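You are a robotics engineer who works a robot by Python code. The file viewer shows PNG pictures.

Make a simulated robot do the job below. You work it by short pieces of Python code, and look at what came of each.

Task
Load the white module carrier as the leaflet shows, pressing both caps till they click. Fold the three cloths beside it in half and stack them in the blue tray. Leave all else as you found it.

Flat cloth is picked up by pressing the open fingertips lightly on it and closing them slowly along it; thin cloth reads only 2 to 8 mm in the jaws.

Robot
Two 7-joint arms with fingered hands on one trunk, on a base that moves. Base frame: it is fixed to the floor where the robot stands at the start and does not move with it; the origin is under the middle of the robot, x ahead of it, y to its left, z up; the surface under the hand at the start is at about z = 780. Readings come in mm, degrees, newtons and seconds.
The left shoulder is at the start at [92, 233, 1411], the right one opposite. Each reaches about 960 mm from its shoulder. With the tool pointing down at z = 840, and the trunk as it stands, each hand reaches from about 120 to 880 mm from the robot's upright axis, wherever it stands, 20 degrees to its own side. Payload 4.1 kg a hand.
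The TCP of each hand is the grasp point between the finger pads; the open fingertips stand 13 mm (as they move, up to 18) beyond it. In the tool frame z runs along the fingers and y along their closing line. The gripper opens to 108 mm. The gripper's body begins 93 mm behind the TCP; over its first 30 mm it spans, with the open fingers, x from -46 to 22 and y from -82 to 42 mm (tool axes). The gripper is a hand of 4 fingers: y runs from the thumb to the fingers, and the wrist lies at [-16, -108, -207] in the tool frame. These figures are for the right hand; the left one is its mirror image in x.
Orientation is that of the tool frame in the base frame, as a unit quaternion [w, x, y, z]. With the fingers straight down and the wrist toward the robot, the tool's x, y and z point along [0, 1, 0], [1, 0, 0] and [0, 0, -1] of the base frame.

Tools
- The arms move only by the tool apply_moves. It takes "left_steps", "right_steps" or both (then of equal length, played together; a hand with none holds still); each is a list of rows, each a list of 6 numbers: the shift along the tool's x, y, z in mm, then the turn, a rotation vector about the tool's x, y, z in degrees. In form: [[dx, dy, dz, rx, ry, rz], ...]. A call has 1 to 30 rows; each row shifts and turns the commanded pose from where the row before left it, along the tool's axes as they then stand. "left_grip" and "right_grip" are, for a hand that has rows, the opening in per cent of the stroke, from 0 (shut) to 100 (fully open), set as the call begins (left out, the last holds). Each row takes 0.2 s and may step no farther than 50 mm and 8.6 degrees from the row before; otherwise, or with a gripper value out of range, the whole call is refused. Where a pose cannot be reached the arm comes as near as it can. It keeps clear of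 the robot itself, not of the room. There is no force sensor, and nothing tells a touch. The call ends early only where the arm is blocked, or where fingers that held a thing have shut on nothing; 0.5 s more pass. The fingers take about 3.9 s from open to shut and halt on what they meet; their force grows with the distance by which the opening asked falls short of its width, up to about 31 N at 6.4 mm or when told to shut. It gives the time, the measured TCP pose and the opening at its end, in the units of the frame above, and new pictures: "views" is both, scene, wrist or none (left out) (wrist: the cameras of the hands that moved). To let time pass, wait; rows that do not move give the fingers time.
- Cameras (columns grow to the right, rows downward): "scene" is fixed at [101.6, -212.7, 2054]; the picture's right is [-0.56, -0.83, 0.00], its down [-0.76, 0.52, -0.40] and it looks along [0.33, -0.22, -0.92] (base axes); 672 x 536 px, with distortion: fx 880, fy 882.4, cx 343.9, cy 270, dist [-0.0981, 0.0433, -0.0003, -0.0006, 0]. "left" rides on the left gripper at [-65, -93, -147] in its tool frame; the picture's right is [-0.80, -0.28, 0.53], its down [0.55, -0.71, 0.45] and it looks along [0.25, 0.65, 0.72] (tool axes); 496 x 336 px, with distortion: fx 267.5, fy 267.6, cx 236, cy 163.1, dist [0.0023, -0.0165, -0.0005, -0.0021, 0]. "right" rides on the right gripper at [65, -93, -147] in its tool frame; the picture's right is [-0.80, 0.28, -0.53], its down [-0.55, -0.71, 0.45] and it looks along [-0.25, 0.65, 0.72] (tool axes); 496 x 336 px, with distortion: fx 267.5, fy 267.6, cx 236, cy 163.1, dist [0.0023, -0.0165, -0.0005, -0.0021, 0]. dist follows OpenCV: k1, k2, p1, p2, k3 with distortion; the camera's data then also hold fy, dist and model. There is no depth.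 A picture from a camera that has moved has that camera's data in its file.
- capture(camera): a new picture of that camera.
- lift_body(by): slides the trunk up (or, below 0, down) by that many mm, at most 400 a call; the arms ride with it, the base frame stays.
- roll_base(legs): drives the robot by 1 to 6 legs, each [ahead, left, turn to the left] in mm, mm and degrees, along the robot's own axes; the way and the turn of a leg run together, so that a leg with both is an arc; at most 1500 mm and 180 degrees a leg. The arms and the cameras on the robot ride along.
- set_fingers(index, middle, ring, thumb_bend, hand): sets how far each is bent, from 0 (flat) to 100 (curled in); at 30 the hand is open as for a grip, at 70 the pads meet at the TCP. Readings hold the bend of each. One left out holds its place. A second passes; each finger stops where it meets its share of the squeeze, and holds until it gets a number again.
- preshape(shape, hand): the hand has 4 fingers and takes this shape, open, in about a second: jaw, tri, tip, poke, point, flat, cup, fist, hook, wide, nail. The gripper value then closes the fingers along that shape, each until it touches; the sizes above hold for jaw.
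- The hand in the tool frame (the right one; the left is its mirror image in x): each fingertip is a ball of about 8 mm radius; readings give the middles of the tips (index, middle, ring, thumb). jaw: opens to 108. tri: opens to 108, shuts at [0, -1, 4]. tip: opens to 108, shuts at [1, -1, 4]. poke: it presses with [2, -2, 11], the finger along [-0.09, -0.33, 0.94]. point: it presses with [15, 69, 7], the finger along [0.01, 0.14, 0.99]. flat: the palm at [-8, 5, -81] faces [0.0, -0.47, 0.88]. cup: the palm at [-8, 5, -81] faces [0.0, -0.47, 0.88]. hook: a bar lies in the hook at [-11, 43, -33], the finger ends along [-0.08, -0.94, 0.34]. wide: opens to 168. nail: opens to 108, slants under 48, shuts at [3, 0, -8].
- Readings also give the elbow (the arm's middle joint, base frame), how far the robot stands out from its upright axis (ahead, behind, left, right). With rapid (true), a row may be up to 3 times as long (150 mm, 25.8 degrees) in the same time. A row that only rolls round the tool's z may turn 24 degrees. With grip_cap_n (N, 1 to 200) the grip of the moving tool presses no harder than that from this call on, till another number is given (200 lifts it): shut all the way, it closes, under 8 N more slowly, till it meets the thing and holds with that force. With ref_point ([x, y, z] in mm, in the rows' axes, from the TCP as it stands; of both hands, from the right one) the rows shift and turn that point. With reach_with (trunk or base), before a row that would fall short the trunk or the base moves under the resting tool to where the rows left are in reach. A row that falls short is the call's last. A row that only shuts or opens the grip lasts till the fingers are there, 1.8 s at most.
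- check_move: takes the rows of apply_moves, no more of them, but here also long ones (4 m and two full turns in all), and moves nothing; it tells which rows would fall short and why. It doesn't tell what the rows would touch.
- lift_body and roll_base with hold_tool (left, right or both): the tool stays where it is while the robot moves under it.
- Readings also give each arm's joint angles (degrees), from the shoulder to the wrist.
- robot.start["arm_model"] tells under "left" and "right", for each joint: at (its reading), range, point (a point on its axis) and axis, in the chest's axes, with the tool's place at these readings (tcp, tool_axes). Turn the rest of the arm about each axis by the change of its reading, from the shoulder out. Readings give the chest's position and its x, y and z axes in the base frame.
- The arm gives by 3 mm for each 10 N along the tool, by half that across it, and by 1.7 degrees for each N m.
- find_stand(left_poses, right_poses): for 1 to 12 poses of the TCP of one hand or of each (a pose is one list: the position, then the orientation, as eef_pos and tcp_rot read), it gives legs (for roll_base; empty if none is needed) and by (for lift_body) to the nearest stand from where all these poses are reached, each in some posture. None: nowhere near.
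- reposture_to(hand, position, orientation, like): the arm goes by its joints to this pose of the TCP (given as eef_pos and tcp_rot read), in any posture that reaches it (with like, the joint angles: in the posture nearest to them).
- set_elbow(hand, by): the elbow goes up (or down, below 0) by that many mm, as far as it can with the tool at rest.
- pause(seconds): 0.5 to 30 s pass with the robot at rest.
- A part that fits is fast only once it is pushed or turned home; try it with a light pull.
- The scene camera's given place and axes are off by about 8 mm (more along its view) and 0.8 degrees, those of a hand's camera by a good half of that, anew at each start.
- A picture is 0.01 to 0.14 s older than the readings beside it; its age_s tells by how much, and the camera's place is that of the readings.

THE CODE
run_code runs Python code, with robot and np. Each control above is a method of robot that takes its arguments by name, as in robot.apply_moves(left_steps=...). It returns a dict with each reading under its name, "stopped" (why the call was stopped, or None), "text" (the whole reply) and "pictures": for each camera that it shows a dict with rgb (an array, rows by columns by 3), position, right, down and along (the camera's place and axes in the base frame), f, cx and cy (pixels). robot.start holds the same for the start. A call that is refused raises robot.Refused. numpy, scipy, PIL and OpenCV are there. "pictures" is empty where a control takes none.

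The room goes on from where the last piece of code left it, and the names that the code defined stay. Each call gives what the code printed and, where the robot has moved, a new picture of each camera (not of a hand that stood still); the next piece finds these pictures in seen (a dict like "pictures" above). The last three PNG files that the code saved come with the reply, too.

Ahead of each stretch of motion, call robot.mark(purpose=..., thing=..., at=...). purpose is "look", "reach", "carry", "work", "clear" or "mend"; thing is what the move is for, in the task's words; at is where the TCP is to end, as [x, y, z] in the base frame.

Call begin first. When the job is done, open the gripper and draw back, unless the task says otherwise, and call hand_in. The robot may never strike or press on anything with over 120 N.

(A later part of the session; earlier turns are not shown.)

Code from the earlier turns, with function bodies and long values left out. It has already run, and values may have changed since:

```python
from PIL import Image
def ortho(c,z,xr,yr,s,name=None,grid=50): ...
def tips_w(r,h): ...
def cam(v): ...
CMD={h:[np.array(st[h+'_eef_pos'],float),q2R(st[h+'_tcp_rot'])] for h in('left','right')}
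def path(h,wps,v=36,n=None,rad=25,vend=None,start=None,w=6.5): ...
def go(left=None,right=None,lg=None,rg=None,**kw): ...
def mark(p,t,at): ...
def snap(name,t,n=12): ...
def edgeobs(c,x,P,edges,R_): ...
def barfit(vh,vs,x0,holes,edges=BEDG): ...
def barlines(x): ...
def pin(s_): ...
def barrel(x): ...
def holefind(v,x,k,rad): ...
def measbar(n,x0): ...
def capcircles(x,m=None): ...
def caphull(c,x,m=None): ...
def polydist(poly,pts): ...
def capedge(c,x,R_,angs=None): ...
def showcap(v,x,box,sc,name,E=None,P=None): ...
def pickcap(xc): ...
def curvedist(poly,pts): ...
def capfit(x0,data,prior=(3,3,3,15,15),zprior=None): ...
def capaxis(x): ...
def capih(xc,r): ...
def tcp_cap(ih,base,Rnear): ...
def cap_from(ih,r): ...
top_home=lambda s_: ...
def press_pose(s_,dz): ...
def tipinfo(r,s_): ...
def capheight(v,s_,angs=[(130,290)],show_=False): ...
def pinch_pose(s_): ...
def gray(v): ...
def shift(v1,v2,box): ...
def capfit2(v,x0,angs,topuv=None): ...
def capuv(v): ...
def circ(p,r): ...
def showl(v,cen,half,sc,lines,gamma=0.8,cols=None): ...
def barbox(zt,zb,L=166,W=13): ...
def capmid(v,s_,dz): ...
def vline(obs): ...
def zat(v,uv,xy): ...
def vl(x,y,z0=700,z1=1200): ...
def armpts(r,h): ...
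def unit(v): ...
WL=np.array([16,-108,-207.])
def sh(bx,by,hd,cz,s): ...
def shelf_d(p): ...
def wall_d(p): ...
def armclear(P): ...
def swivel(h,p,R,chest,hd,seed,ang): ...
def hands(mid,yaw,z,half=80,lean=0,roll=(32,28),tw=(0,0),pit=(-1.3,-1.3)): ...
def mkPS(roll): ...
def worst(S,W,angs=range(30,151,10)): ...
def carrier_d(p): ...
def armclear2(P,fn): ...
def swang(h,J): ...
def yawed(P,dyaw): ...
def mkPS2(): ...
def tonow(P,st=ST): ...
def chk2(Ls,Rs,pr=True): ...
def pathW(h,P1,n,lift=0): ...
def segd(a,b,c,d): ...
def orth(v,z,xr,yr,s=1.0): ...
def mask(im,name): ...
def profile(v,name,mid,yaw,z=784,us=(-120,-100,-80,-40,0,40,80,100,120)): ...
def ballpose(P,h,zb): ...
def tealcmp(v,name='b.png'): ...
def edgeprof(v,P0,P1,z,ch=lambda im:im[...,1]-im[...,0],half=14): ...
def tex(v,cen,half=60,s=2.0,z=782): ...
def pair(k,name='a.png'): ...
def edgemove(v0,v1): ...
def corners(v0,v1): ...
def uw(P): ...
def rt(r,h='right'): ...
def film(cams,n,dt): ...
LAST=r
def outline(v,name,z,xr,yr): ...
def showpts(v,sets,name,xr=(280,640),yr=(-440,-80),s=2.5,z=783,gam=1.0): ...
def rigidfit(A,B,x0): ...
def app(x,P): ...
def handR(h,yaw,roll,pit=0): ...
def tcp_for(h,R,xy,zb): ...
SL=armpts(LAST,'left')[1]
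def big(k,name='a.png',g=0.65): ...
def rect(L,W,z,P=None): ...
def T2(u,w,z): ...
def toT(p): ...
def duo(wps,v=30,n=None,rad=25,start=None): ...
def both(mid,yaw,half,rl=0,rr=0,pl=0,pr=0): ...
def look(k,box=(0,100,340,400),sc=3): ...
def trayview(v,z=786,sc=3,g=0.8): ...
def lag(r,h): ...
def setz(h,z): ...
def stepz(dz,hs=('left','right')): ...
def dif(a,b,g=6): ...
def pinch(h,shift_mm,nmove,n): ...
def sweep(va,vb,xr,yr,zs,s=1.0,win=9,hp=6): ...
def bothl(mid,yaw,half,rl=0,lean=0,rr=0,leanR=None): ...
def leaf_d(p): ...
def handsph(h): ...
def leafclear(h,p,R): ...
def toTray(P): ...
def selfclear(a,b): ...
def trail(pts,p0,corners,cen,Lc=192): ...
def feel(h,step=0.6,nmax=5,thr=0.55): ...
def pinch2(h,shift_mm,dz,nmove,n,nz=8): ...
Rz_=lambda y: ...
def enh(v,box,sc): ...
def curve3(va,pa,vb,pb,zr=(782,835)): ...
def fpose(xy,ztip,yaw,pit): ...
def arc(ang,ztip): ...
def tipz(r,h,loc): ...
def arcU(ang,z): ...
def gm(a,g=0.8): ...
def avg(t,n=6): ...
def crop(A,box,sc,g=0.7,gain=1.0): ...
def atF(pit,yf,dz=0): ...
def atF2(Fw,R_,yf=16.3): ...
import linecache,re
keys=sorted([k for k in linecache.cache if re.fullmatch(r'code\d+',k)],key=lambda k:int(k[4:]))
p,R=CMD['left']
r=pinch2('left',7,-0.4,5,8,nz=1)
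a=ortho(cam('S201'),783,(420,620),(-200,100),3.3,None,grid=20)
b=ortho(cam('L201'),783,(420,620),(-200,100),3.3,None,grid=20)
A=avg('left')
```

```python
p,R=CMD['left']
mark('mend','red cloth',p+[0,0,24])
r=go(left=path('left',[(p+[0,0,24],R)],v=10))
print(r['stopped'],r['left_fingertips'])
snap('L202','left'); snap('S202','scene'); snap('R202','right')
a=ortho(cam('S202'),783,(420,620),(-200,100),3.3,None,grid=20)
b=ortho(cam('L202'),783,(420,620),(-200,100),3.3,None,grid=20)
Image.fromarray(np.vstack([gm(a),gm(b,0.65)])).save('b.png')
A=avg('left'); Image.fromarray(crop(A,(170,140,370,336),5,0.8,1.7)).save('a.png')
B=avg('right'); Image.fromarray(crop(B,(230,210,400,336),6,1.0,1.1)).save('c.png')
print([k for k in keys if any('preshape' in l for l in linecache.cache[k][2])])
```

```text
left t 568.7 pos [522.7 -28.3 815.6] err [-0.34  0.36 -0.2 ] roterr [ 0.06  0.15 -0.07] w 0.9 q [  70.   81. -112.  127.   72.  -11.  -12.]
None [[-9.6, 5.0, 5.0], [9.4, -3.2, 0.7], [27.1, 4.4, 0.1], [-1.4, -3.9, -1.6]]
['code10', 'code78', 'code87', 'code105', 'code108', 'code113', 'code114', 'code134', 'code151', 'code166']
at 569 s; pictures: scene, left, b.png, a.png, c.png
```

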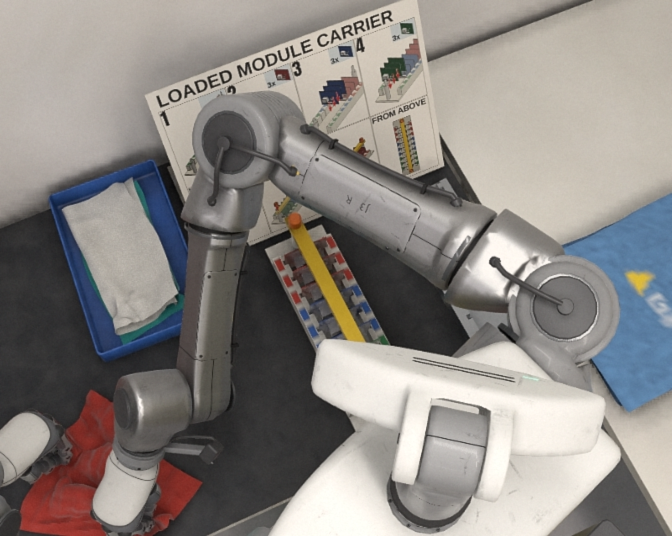

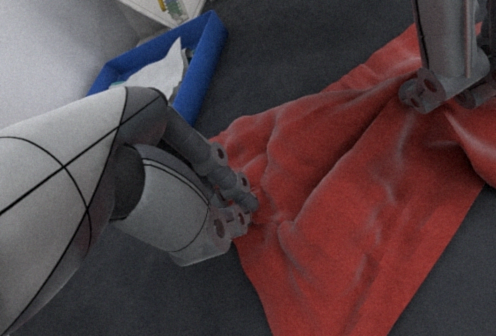

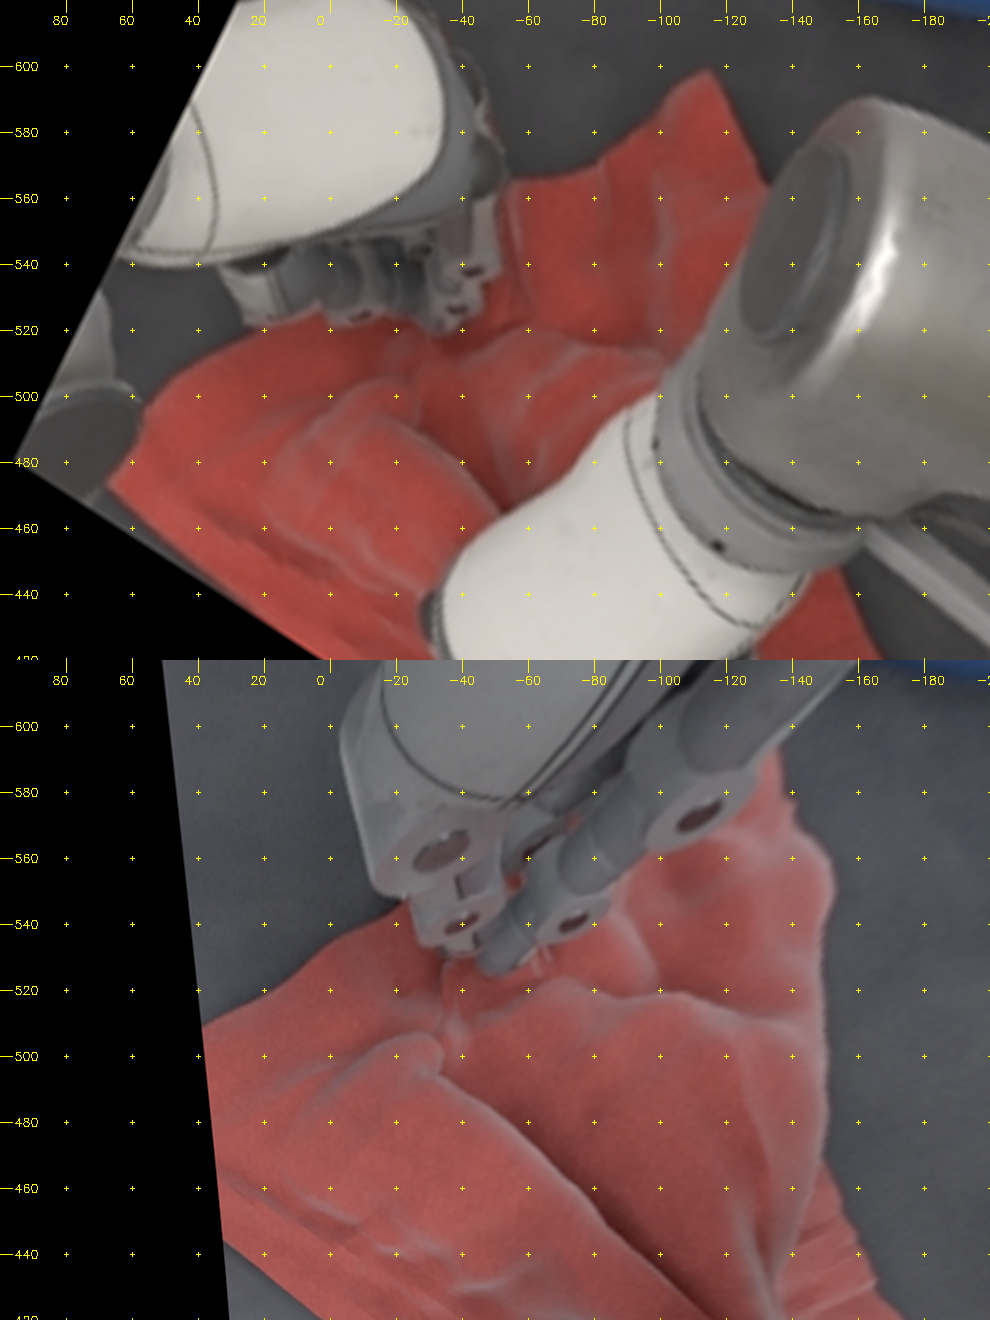

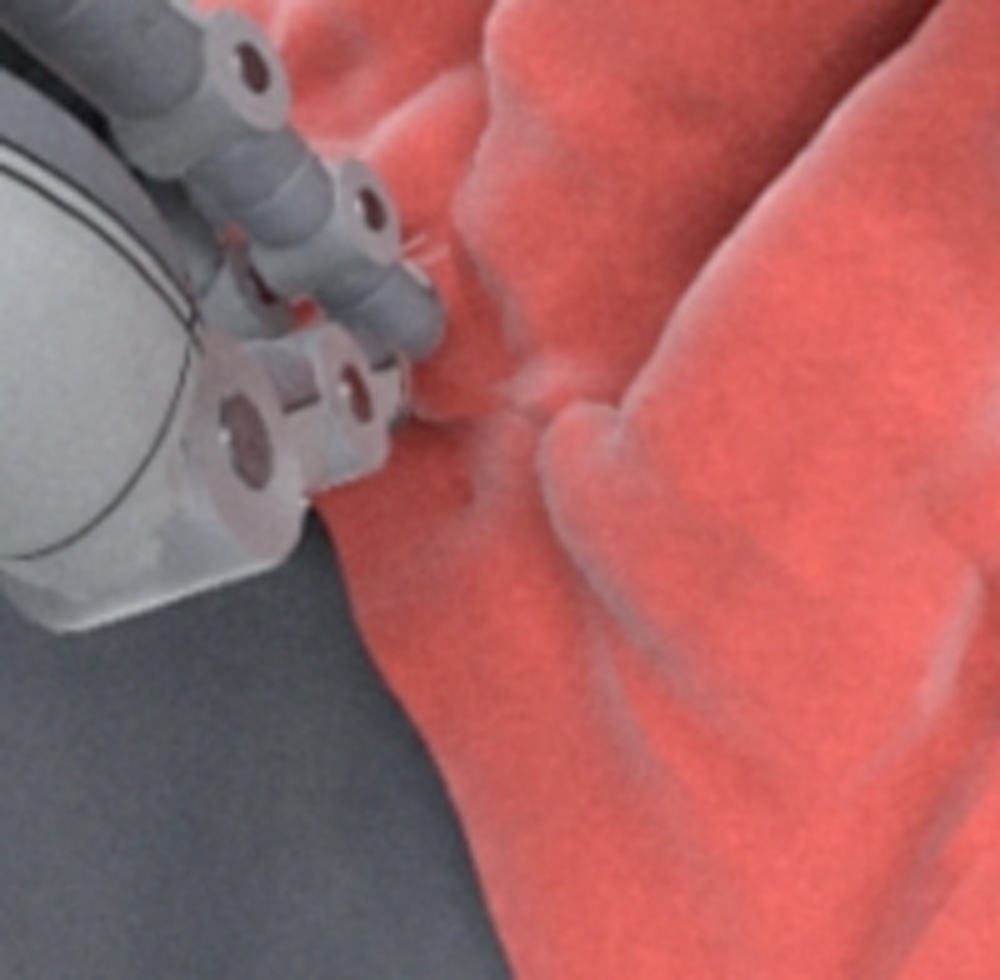

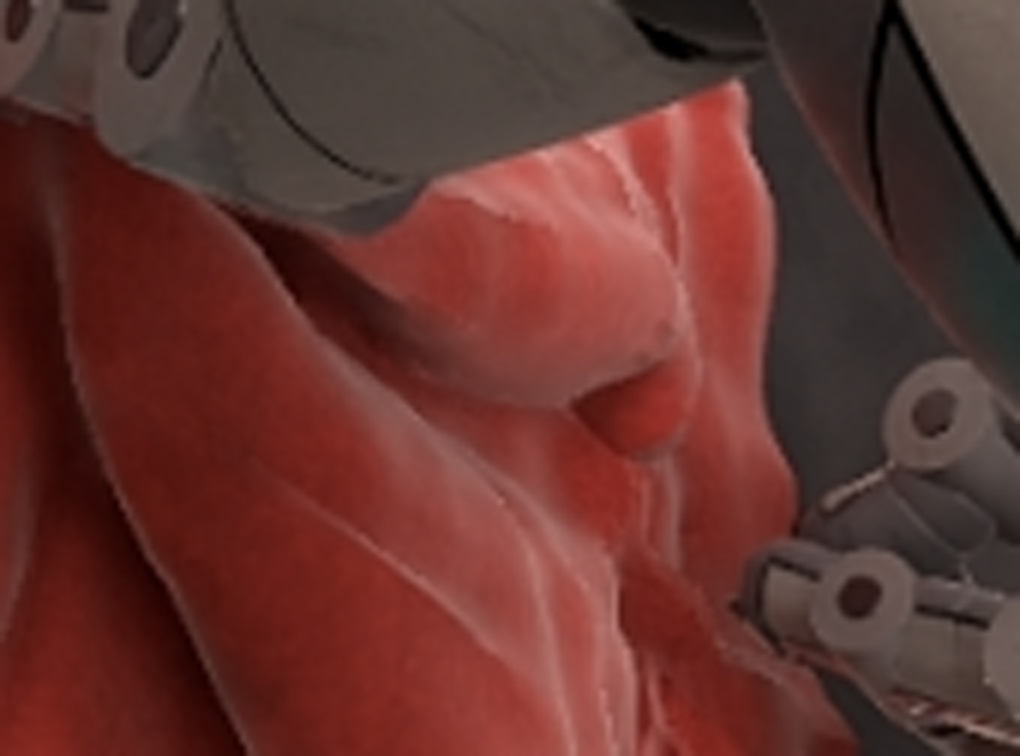

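```python
p,R=CMD['left']
mark('reach','red cloth',p+[2,-2,-4])
r=go(left=path('left',[(p+[2,-2,-4],R)],n=7),lg=36)
print(r['stopped'],r['left_fingertips'])
snap('L203','left'); snap('S203','scene')
a=ortho(cam('S203'),783,(460,620),(-140,80),4.5,None,grid=20)
b=ortho(cam('L203'),783,(460,620),(-140,80),4.5,None,grid=20)
Image.fromarray(np.vstack([gm(a),gm(b,0.65)])).save('b.png')
A=avg('left'); Image.fromarray(crop(A,(180,140,330,290),6.5,0.8,1.7)).save('a.png')
```

```text
left t 571.2 pos [525.  -30.  812.3] err [-0.04  0.66  0.5 ] roterr [ 0.06  0.15 -0.07] w 39.0 q [  69.   80. -112.  127.   71.  -11.  -11.]
None [[-7.7, 27.3, 5.4], [9.6, 27.9, 4.9], [27.3, 28.0, 0.0], [1.8, -28.3, 3.9]]
at 571 s; pictures: scene, left, b.png, a.png
```

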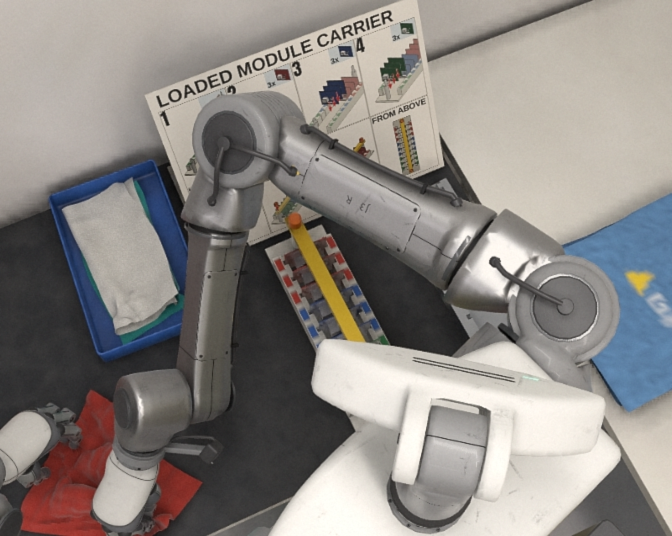

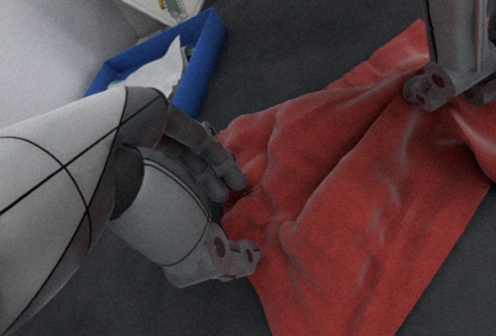

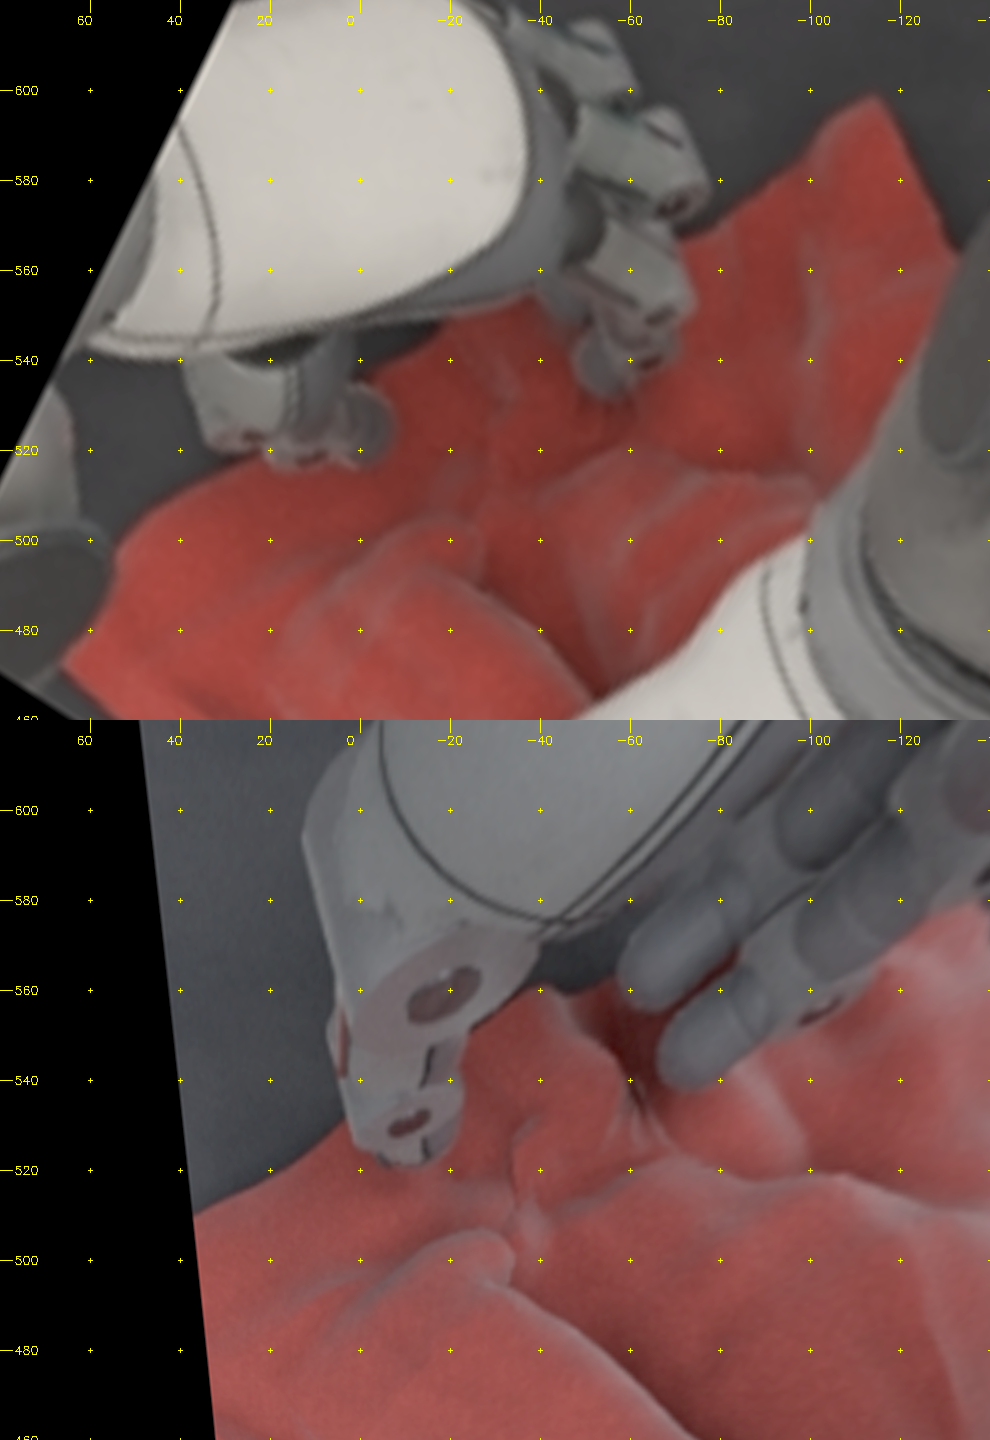

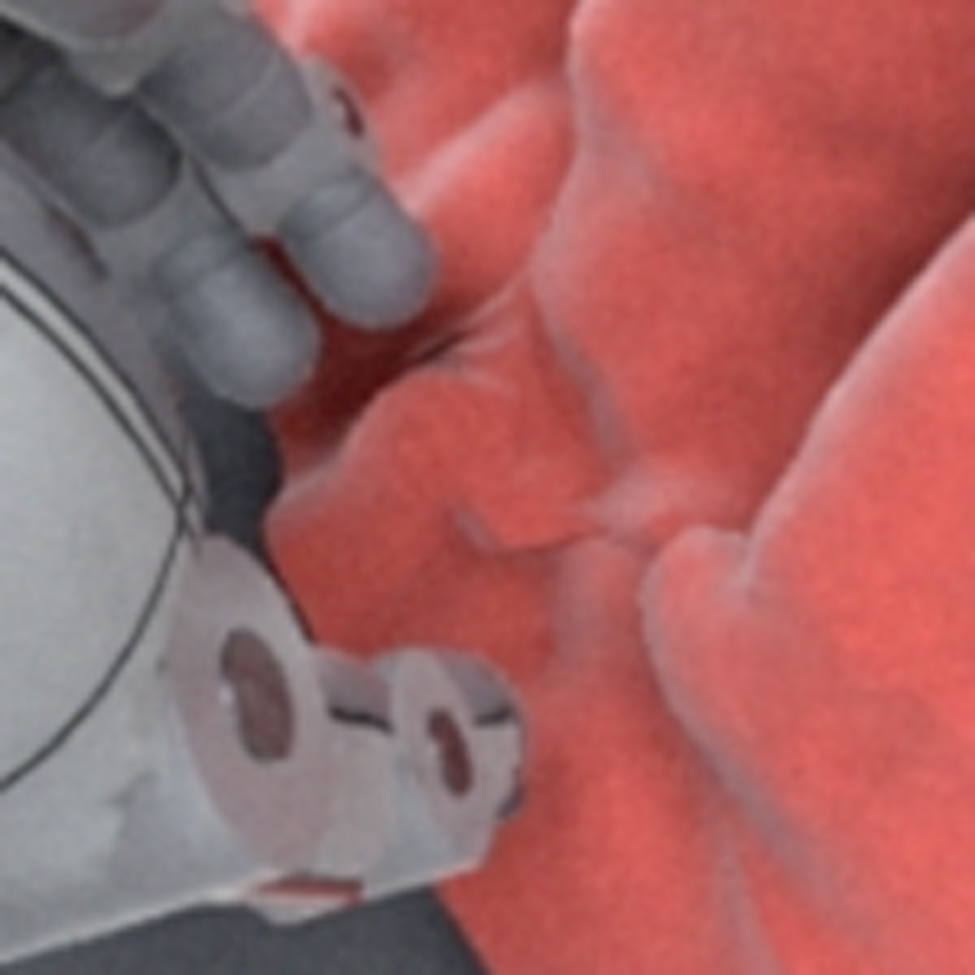

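```python
RM=handR('left',25,0,-1.6); pt=np.array([523,-33,793.6])
mark('reach','red cloth',pt)
r=go(left=path('left',[(pt+[0,0,12],RM),(pt,RM)],v=7,rad=6))
print(tips_w(r,'left'),r['left_fingertips'])
b,zs=feel('left',step=0.6,nmax=3,thr=0.55)
print(tips_w(LAST,'left'),LAST['left_fingertips'])
snap('L204','left')
A=avg('left'); Image.fromarray(crop(A,(180,140,330,290),6.5,0.8,1.7)).save('a.png')
```

```text
left t 572.7 pos [522.9 -33.1 793.7] err [-0.1 -0.1  0.1] roterr [ 0.16  0.15 -0.07] w 39.0 q [  65.   79. -109.  125.   66.  -11.   -8.]
[[527.56 -61.2  788.97]
 [543.48 -54.4  789.53]
 [559.49 -46.89 794.48]
 [512.59  -6.8  789.09]] [[-7.7, 27.3, 5.4], [9.6, 27.9, 4.9], [27.3, 28.0, 0.0], [1.8, -28.3, 3.9]]
left t 573.4 pos [523.  -33.  793.4] err [0.  0.  0.4] roterr [ 0.29  0.06 -0.07] w 39.0 q [  64.   79. -109.  125.   66.  -11.   -8.]
left t 574.1 pos [523.  -33.  793.3] err [0.  0.  0.9] roterr [ 0.29  0.06 -0.07] w 39.1 q [  64.   79. -109.  125.   66.  -11.   -8.]
baseline 0.1 z [793.4, 793.3] lag 0.8
[[527.65 -61.09 788.51]
 [543.57 -54.3  789.05]
 [559.59 -46.79 793.97]
 [512.68  -6.69 788.76]] [[-7.7, 27.3, 5.4], [9.6, 27.9, 4.9], [27.3, 28.0, 0.0], [1.8, -28.3, 3.9]]
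at 574 s; pictures: scene, left, a.png
```

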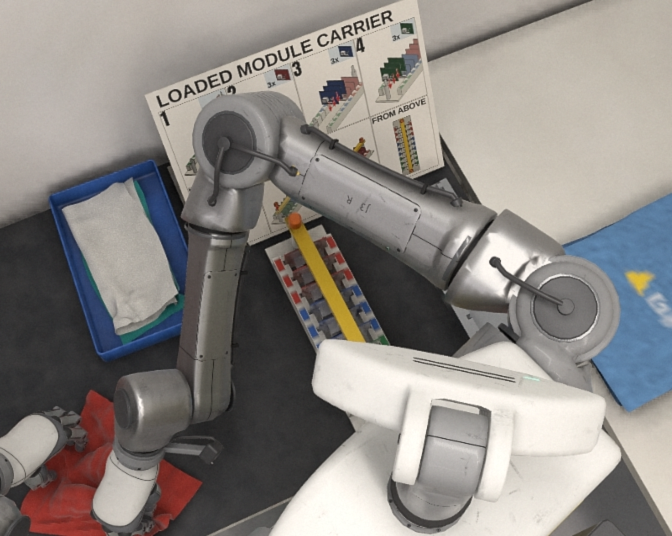

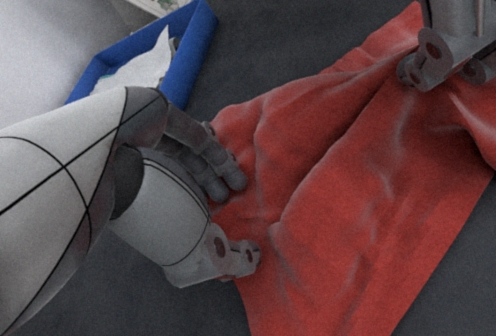

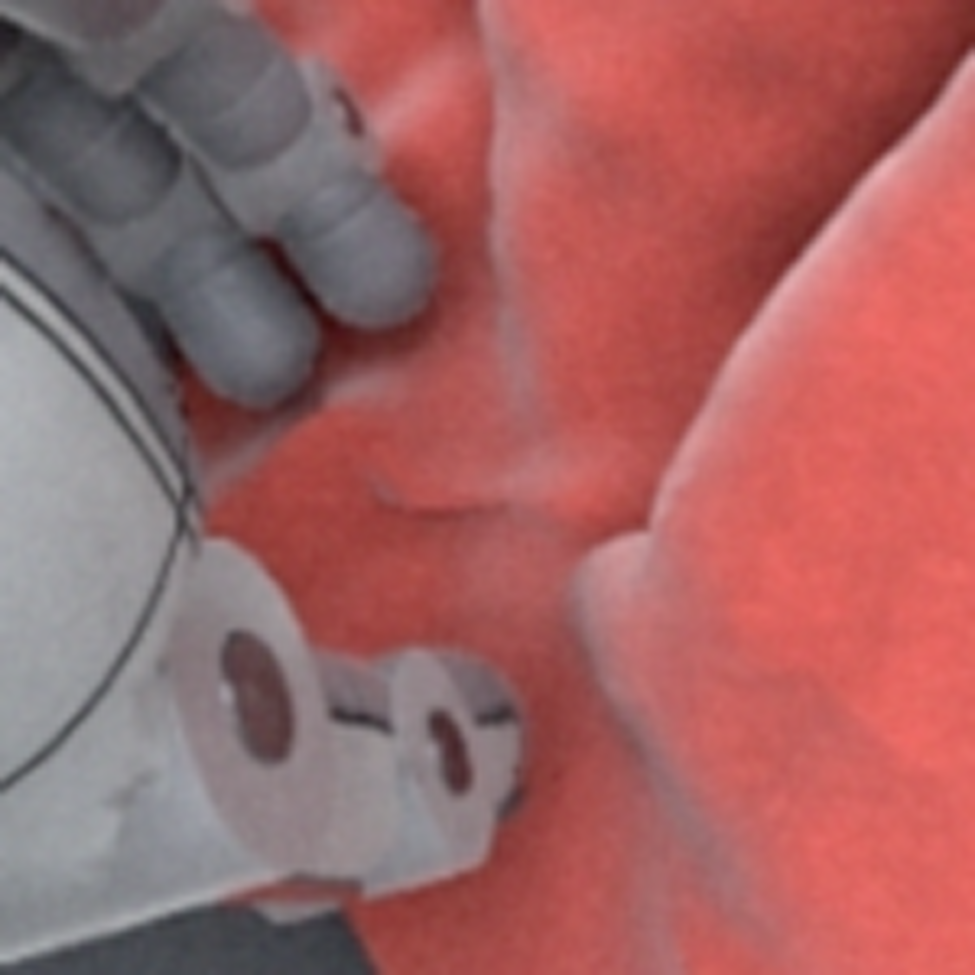

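```python
p,R=CMD['left']; d=-R[:,1].copy(); d[2]=0; d=unit(d)
pits=[-2.0,-2.5,-3.2,-4.2,-5.8,-8.2,-9,-9,-9,-9]
dzs=[0.1,0.3,0.5,0.7,0.9,1.1,1.3,1.3,1.3,1.3]
ps=[(p+d*12*min(1,(k+1)/6)-np.array([0,0,dzs[k]]),handR('left',25,0,pits[k])) for k in range(10)]
mark('reach','red cloth',ps[-1][0])
r=go(left=ps,lg=0)
print(r['stopped'],tips_w(r,'left'),r['left_fingertips'],r['left_bend'])
snap('L205','left'); snap('S205','scene')
a=ortho(cam('S205'),783,(460,620),(-140,80),4.5,None,grid=20)
b=ortho(cam('L205'),783,(460,620),(-140,80),4.5,None,grid=20)
Image.fromarray(np.vstack([gm(a),gm(b,0.65)])).save('b.png')
A=avg('left'); Image.fromarray(crop(A,(180,140,330,290),6.5,0.8,1.7)).save('a.png')
B=avg('right'); Image.fromarray(crop(B,(230,210,400,336),6,1.0,1.1)).save('c.png')
```

```text
left t 576.6 pos [518.1 -21.5 796.3] err [0.17 0.62 5.2 ] roterr [0.47 0.32 0.24] w 0.0 q [  82.   76. -136.  123.   72.   12.  -13.]
None [[511.55 -26.58 792.59]
 [527.08 -18.94 792.12]
 [543.02 -10.11 796.39]
 [513.98 -13.69 789.72]] [[-8.1, 1.3, 3.9], [9.2, 0.8, 4.4], [27.4, 0.1, 0.1], [-0.5, -9.7, 5.2]] [71.0, 71.0, 72.0, 70.0]
at 577 s; pictures: scene, left, b.png, a.png, c.png
```

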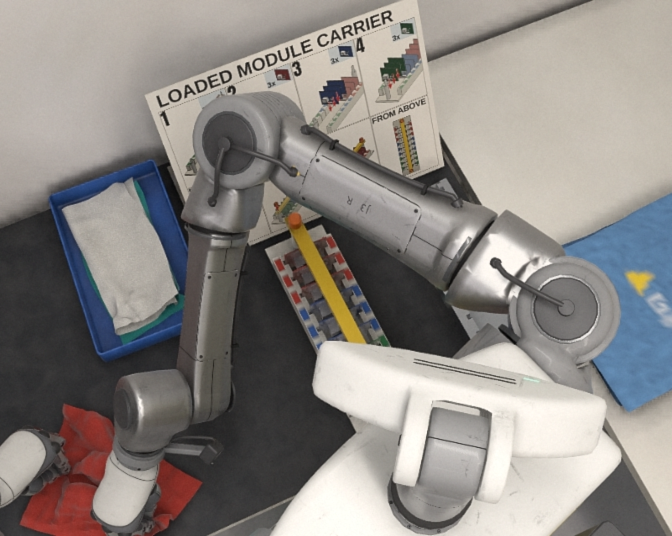

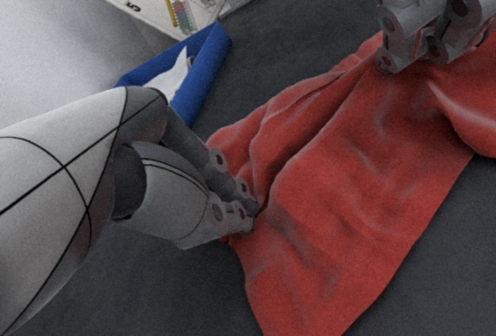

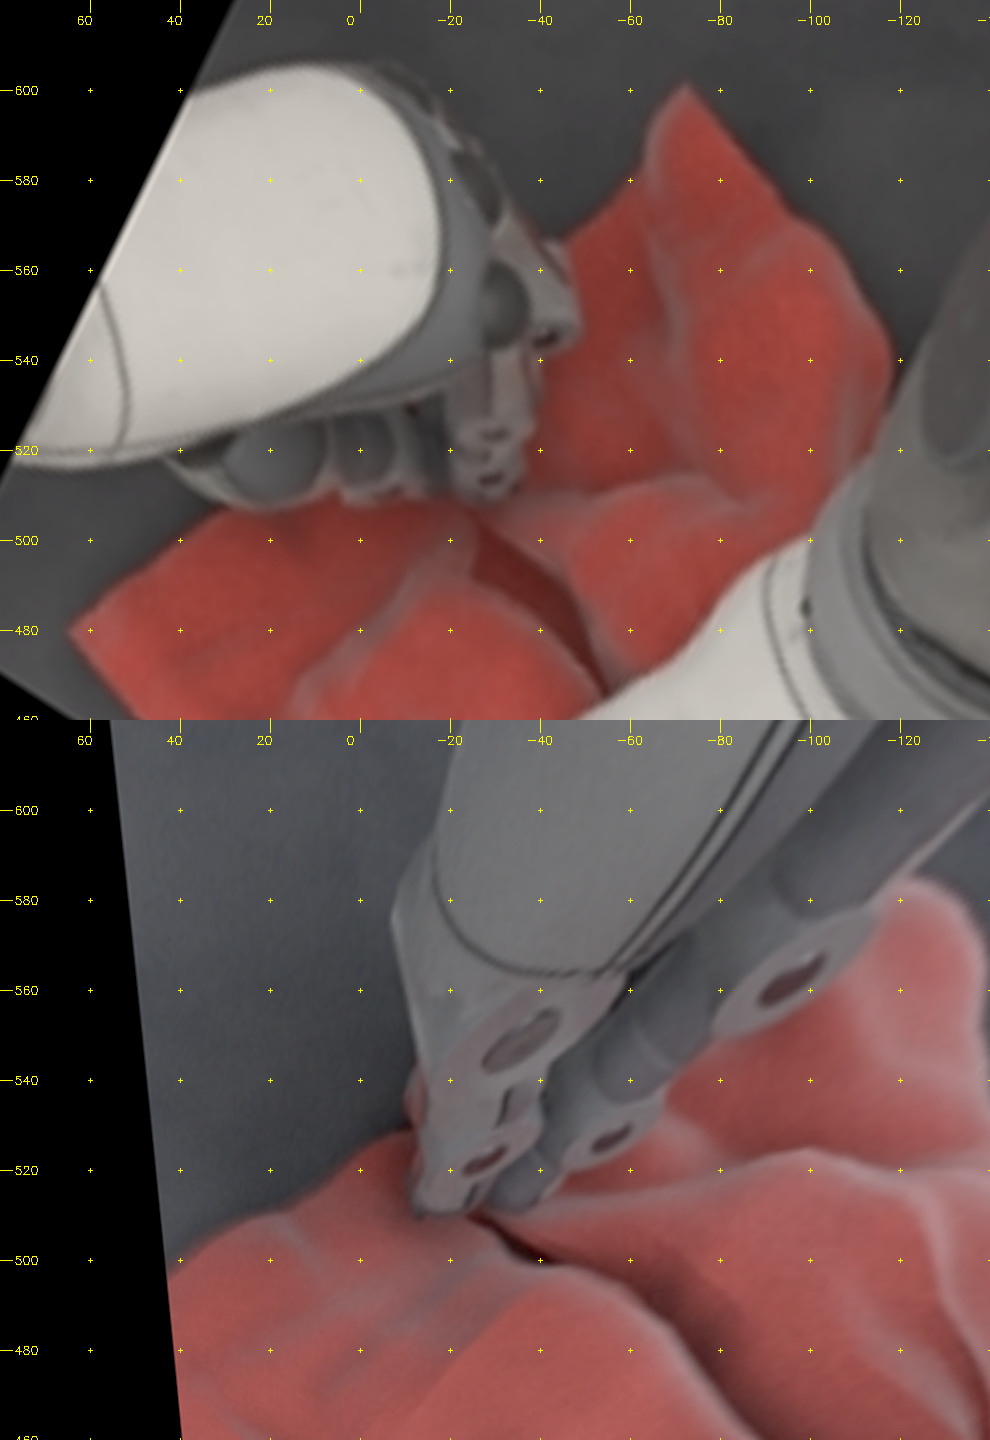

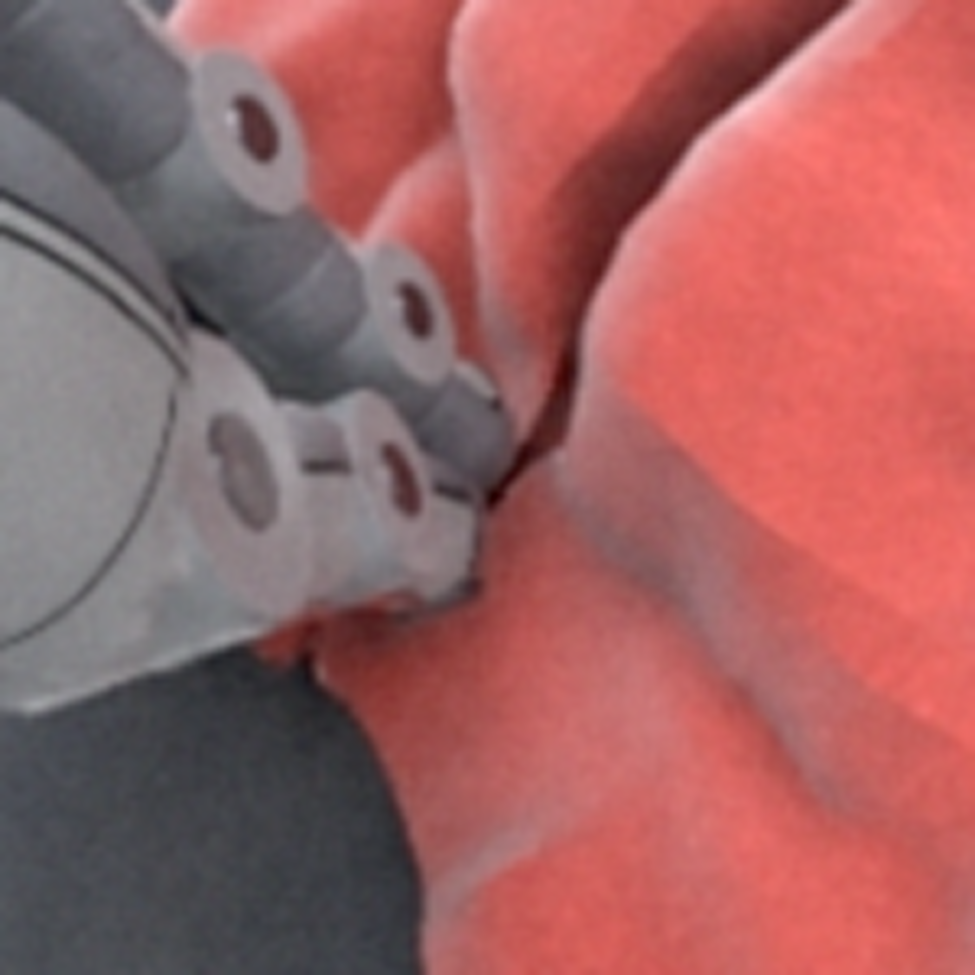

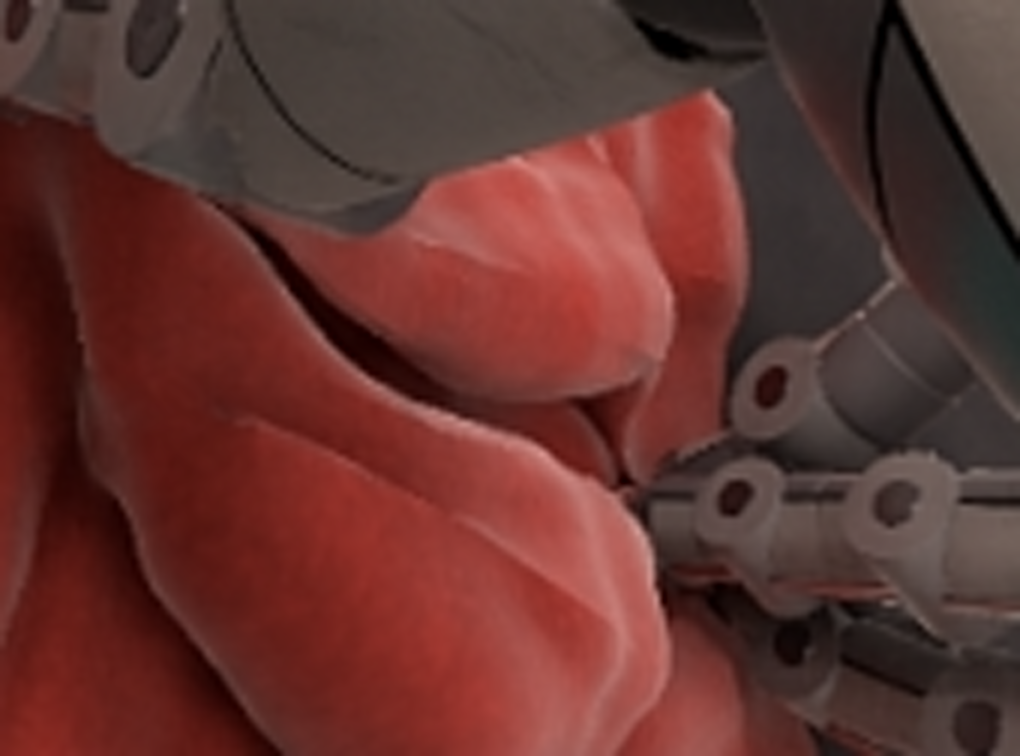

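```python
p,R=CMD['left']
mark('carry','red cloth',p+[0,0,30])
r=go(left=path('left',[(p+[0,0,30],handR('left',25,0,-4))],v=8))
print(r['stopped'],r['left_fingertips'],r['left_elbow'],round(armclear(armpts(r,'left'))))
snap('L206','left'); snap('S206','scene')
a=ortho(cam('S206'),783,(460,620),(-140,80),4.5,None,grid=20)
b=ortho(cam('L206'),783,(460,620),(-140,80),4.5,None,grid=20)
Image.fromarray(np.vstack([gm(a),gm(b,0.65)])).save('b.png')
A=avg('left'); Image.fromarray(crop(A,(180,140,330,290),6.5,0.8,1.7)).save('a.png')
B=avg('right'); Image.fromarray(crop(B,(230,210,400,336),6,1.0,1.1)).save('c.png')
```

```text
left t 579.2 pos [518.4 -21.7 821.8] err [0.47 0.42 0.7 ] roterr [-0.03  0.16  0.05] w 0.0 q [  84.   80. -132.  127.   68.    1.   -8.]
None [[-9.4, 2.4, 5.2], [10.2, 1.6, 4.6], [27.4, 0.1, 0.1], [-1.8, -5.2, 3.9]] [312.0, 229.0, 1292.0] 58
at 579 s; pictures: scene, left, b.png, a.png, c.png
```

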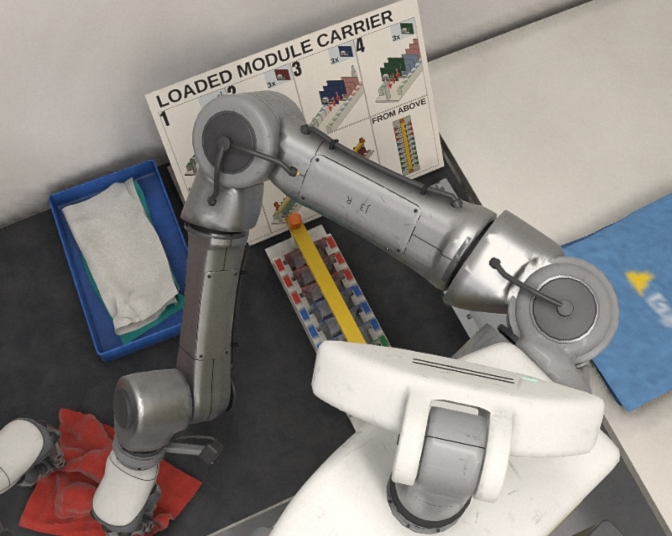

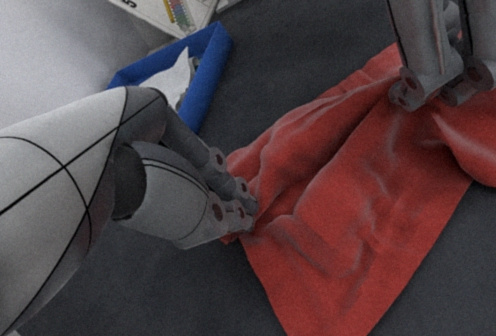

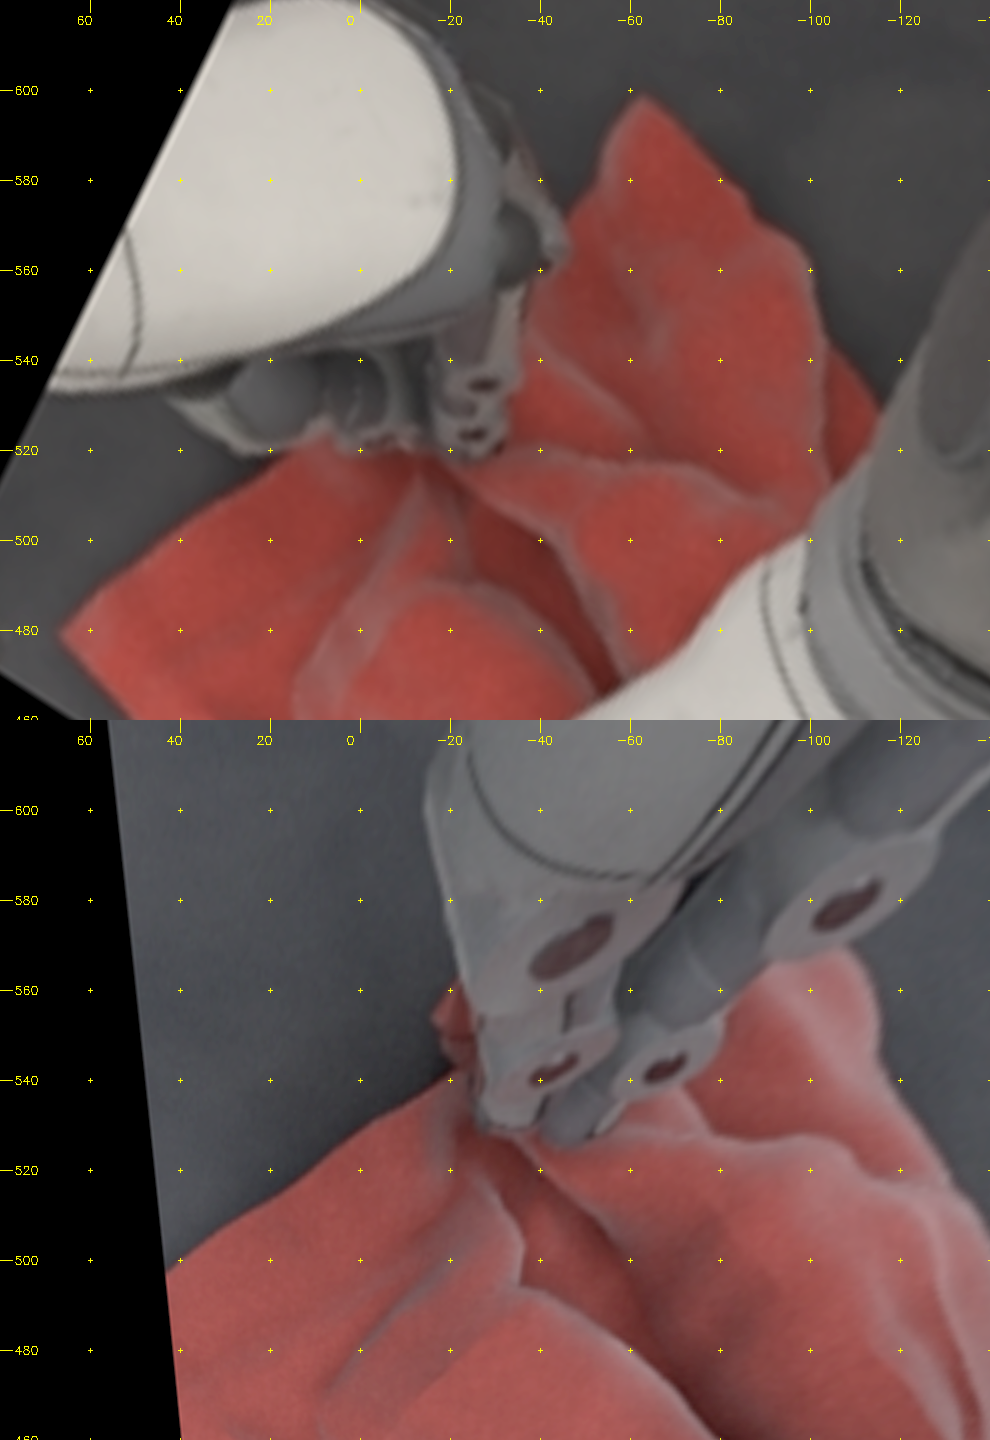

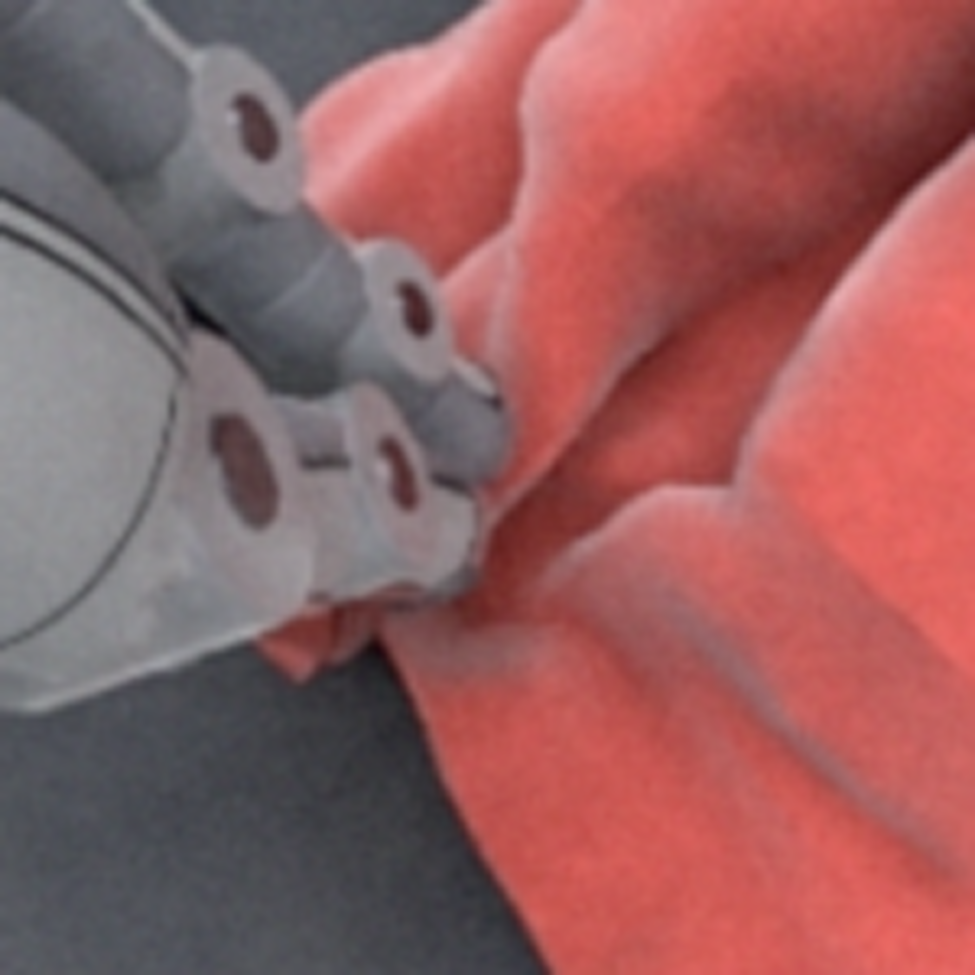

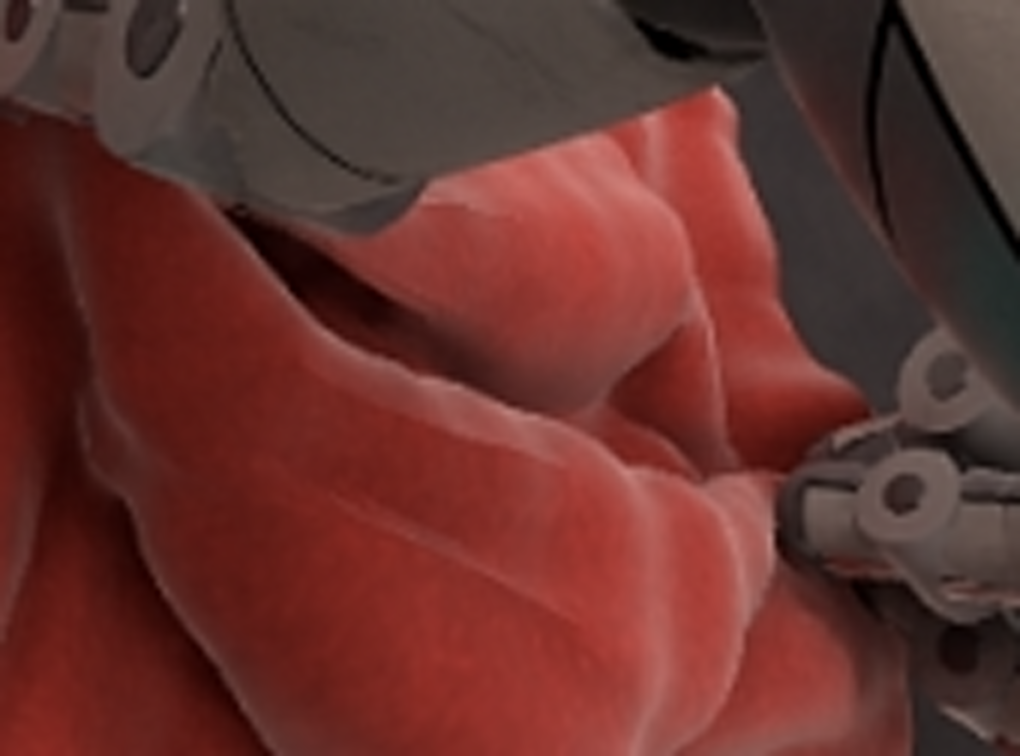

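```python
pl,RL_=CMD['left']; pr,RR_=CMD['right']
u=unit(np.r_[(pl-pr)[:2],0]); yaw=np.degrees(np.arctan2(u[1],u[0])); print(yaw,np.linalg.norm((pl-pr)[:2]))
mid=(pl+pr)/2+np.array([14,-12,0])
W1=both(np.r_[mid[:2],930],26,82)
print(selfclear(*W1),worst(SL,W1[0][0]+W1[0][1]@WL))
Lp,Rp=duo([W1],v=13); print(len(Lp)); print(chk2(Lp,Rp,pr=False)[:200])
mark('carry','red cloth',W1[0][0])
r=go(left=Lp,right=Rp)
print(r['stopped'],r['left_fingertips'],r['right_fingertips'])
look(207,box=(0,330,260,536),sc=4)
```

```text
28.197193513360325 154.2317924079858
65.58967444255671 69.77670598460203
12
every row is in reach
left t 582.3 pos [537.7 -36.  929.7] err [ 0.03 -1.38 -0.3 ] roterr [ 0.11  0.03 -0.13] w 0.0 q [ 107.   81. -148.  122.   -8.   12.   76.]
right t 582.3 pos [ 390.1 -105.9  930. ] err [-0.16  0.61  0.  ] roterr [ 0.06  0.25 -0.13] w 0.0 q [ 110.   13. -113.  119.   38.  -12.   60.]
None [[-9.4, 2.4, 5.2], [10.2, 1.6, 4.6], [27.4, 0.1, 0.1], [-1.8, -5.2, 3.9]] [[11.2, 5.6, 4.7], [-11.1, 7.5, 2.6], [-27.4, 1.4, 0.3], [2.3, -2.2, 1.5]]
at 583 s; pictures: scene, right, left, s.png, a.png
```

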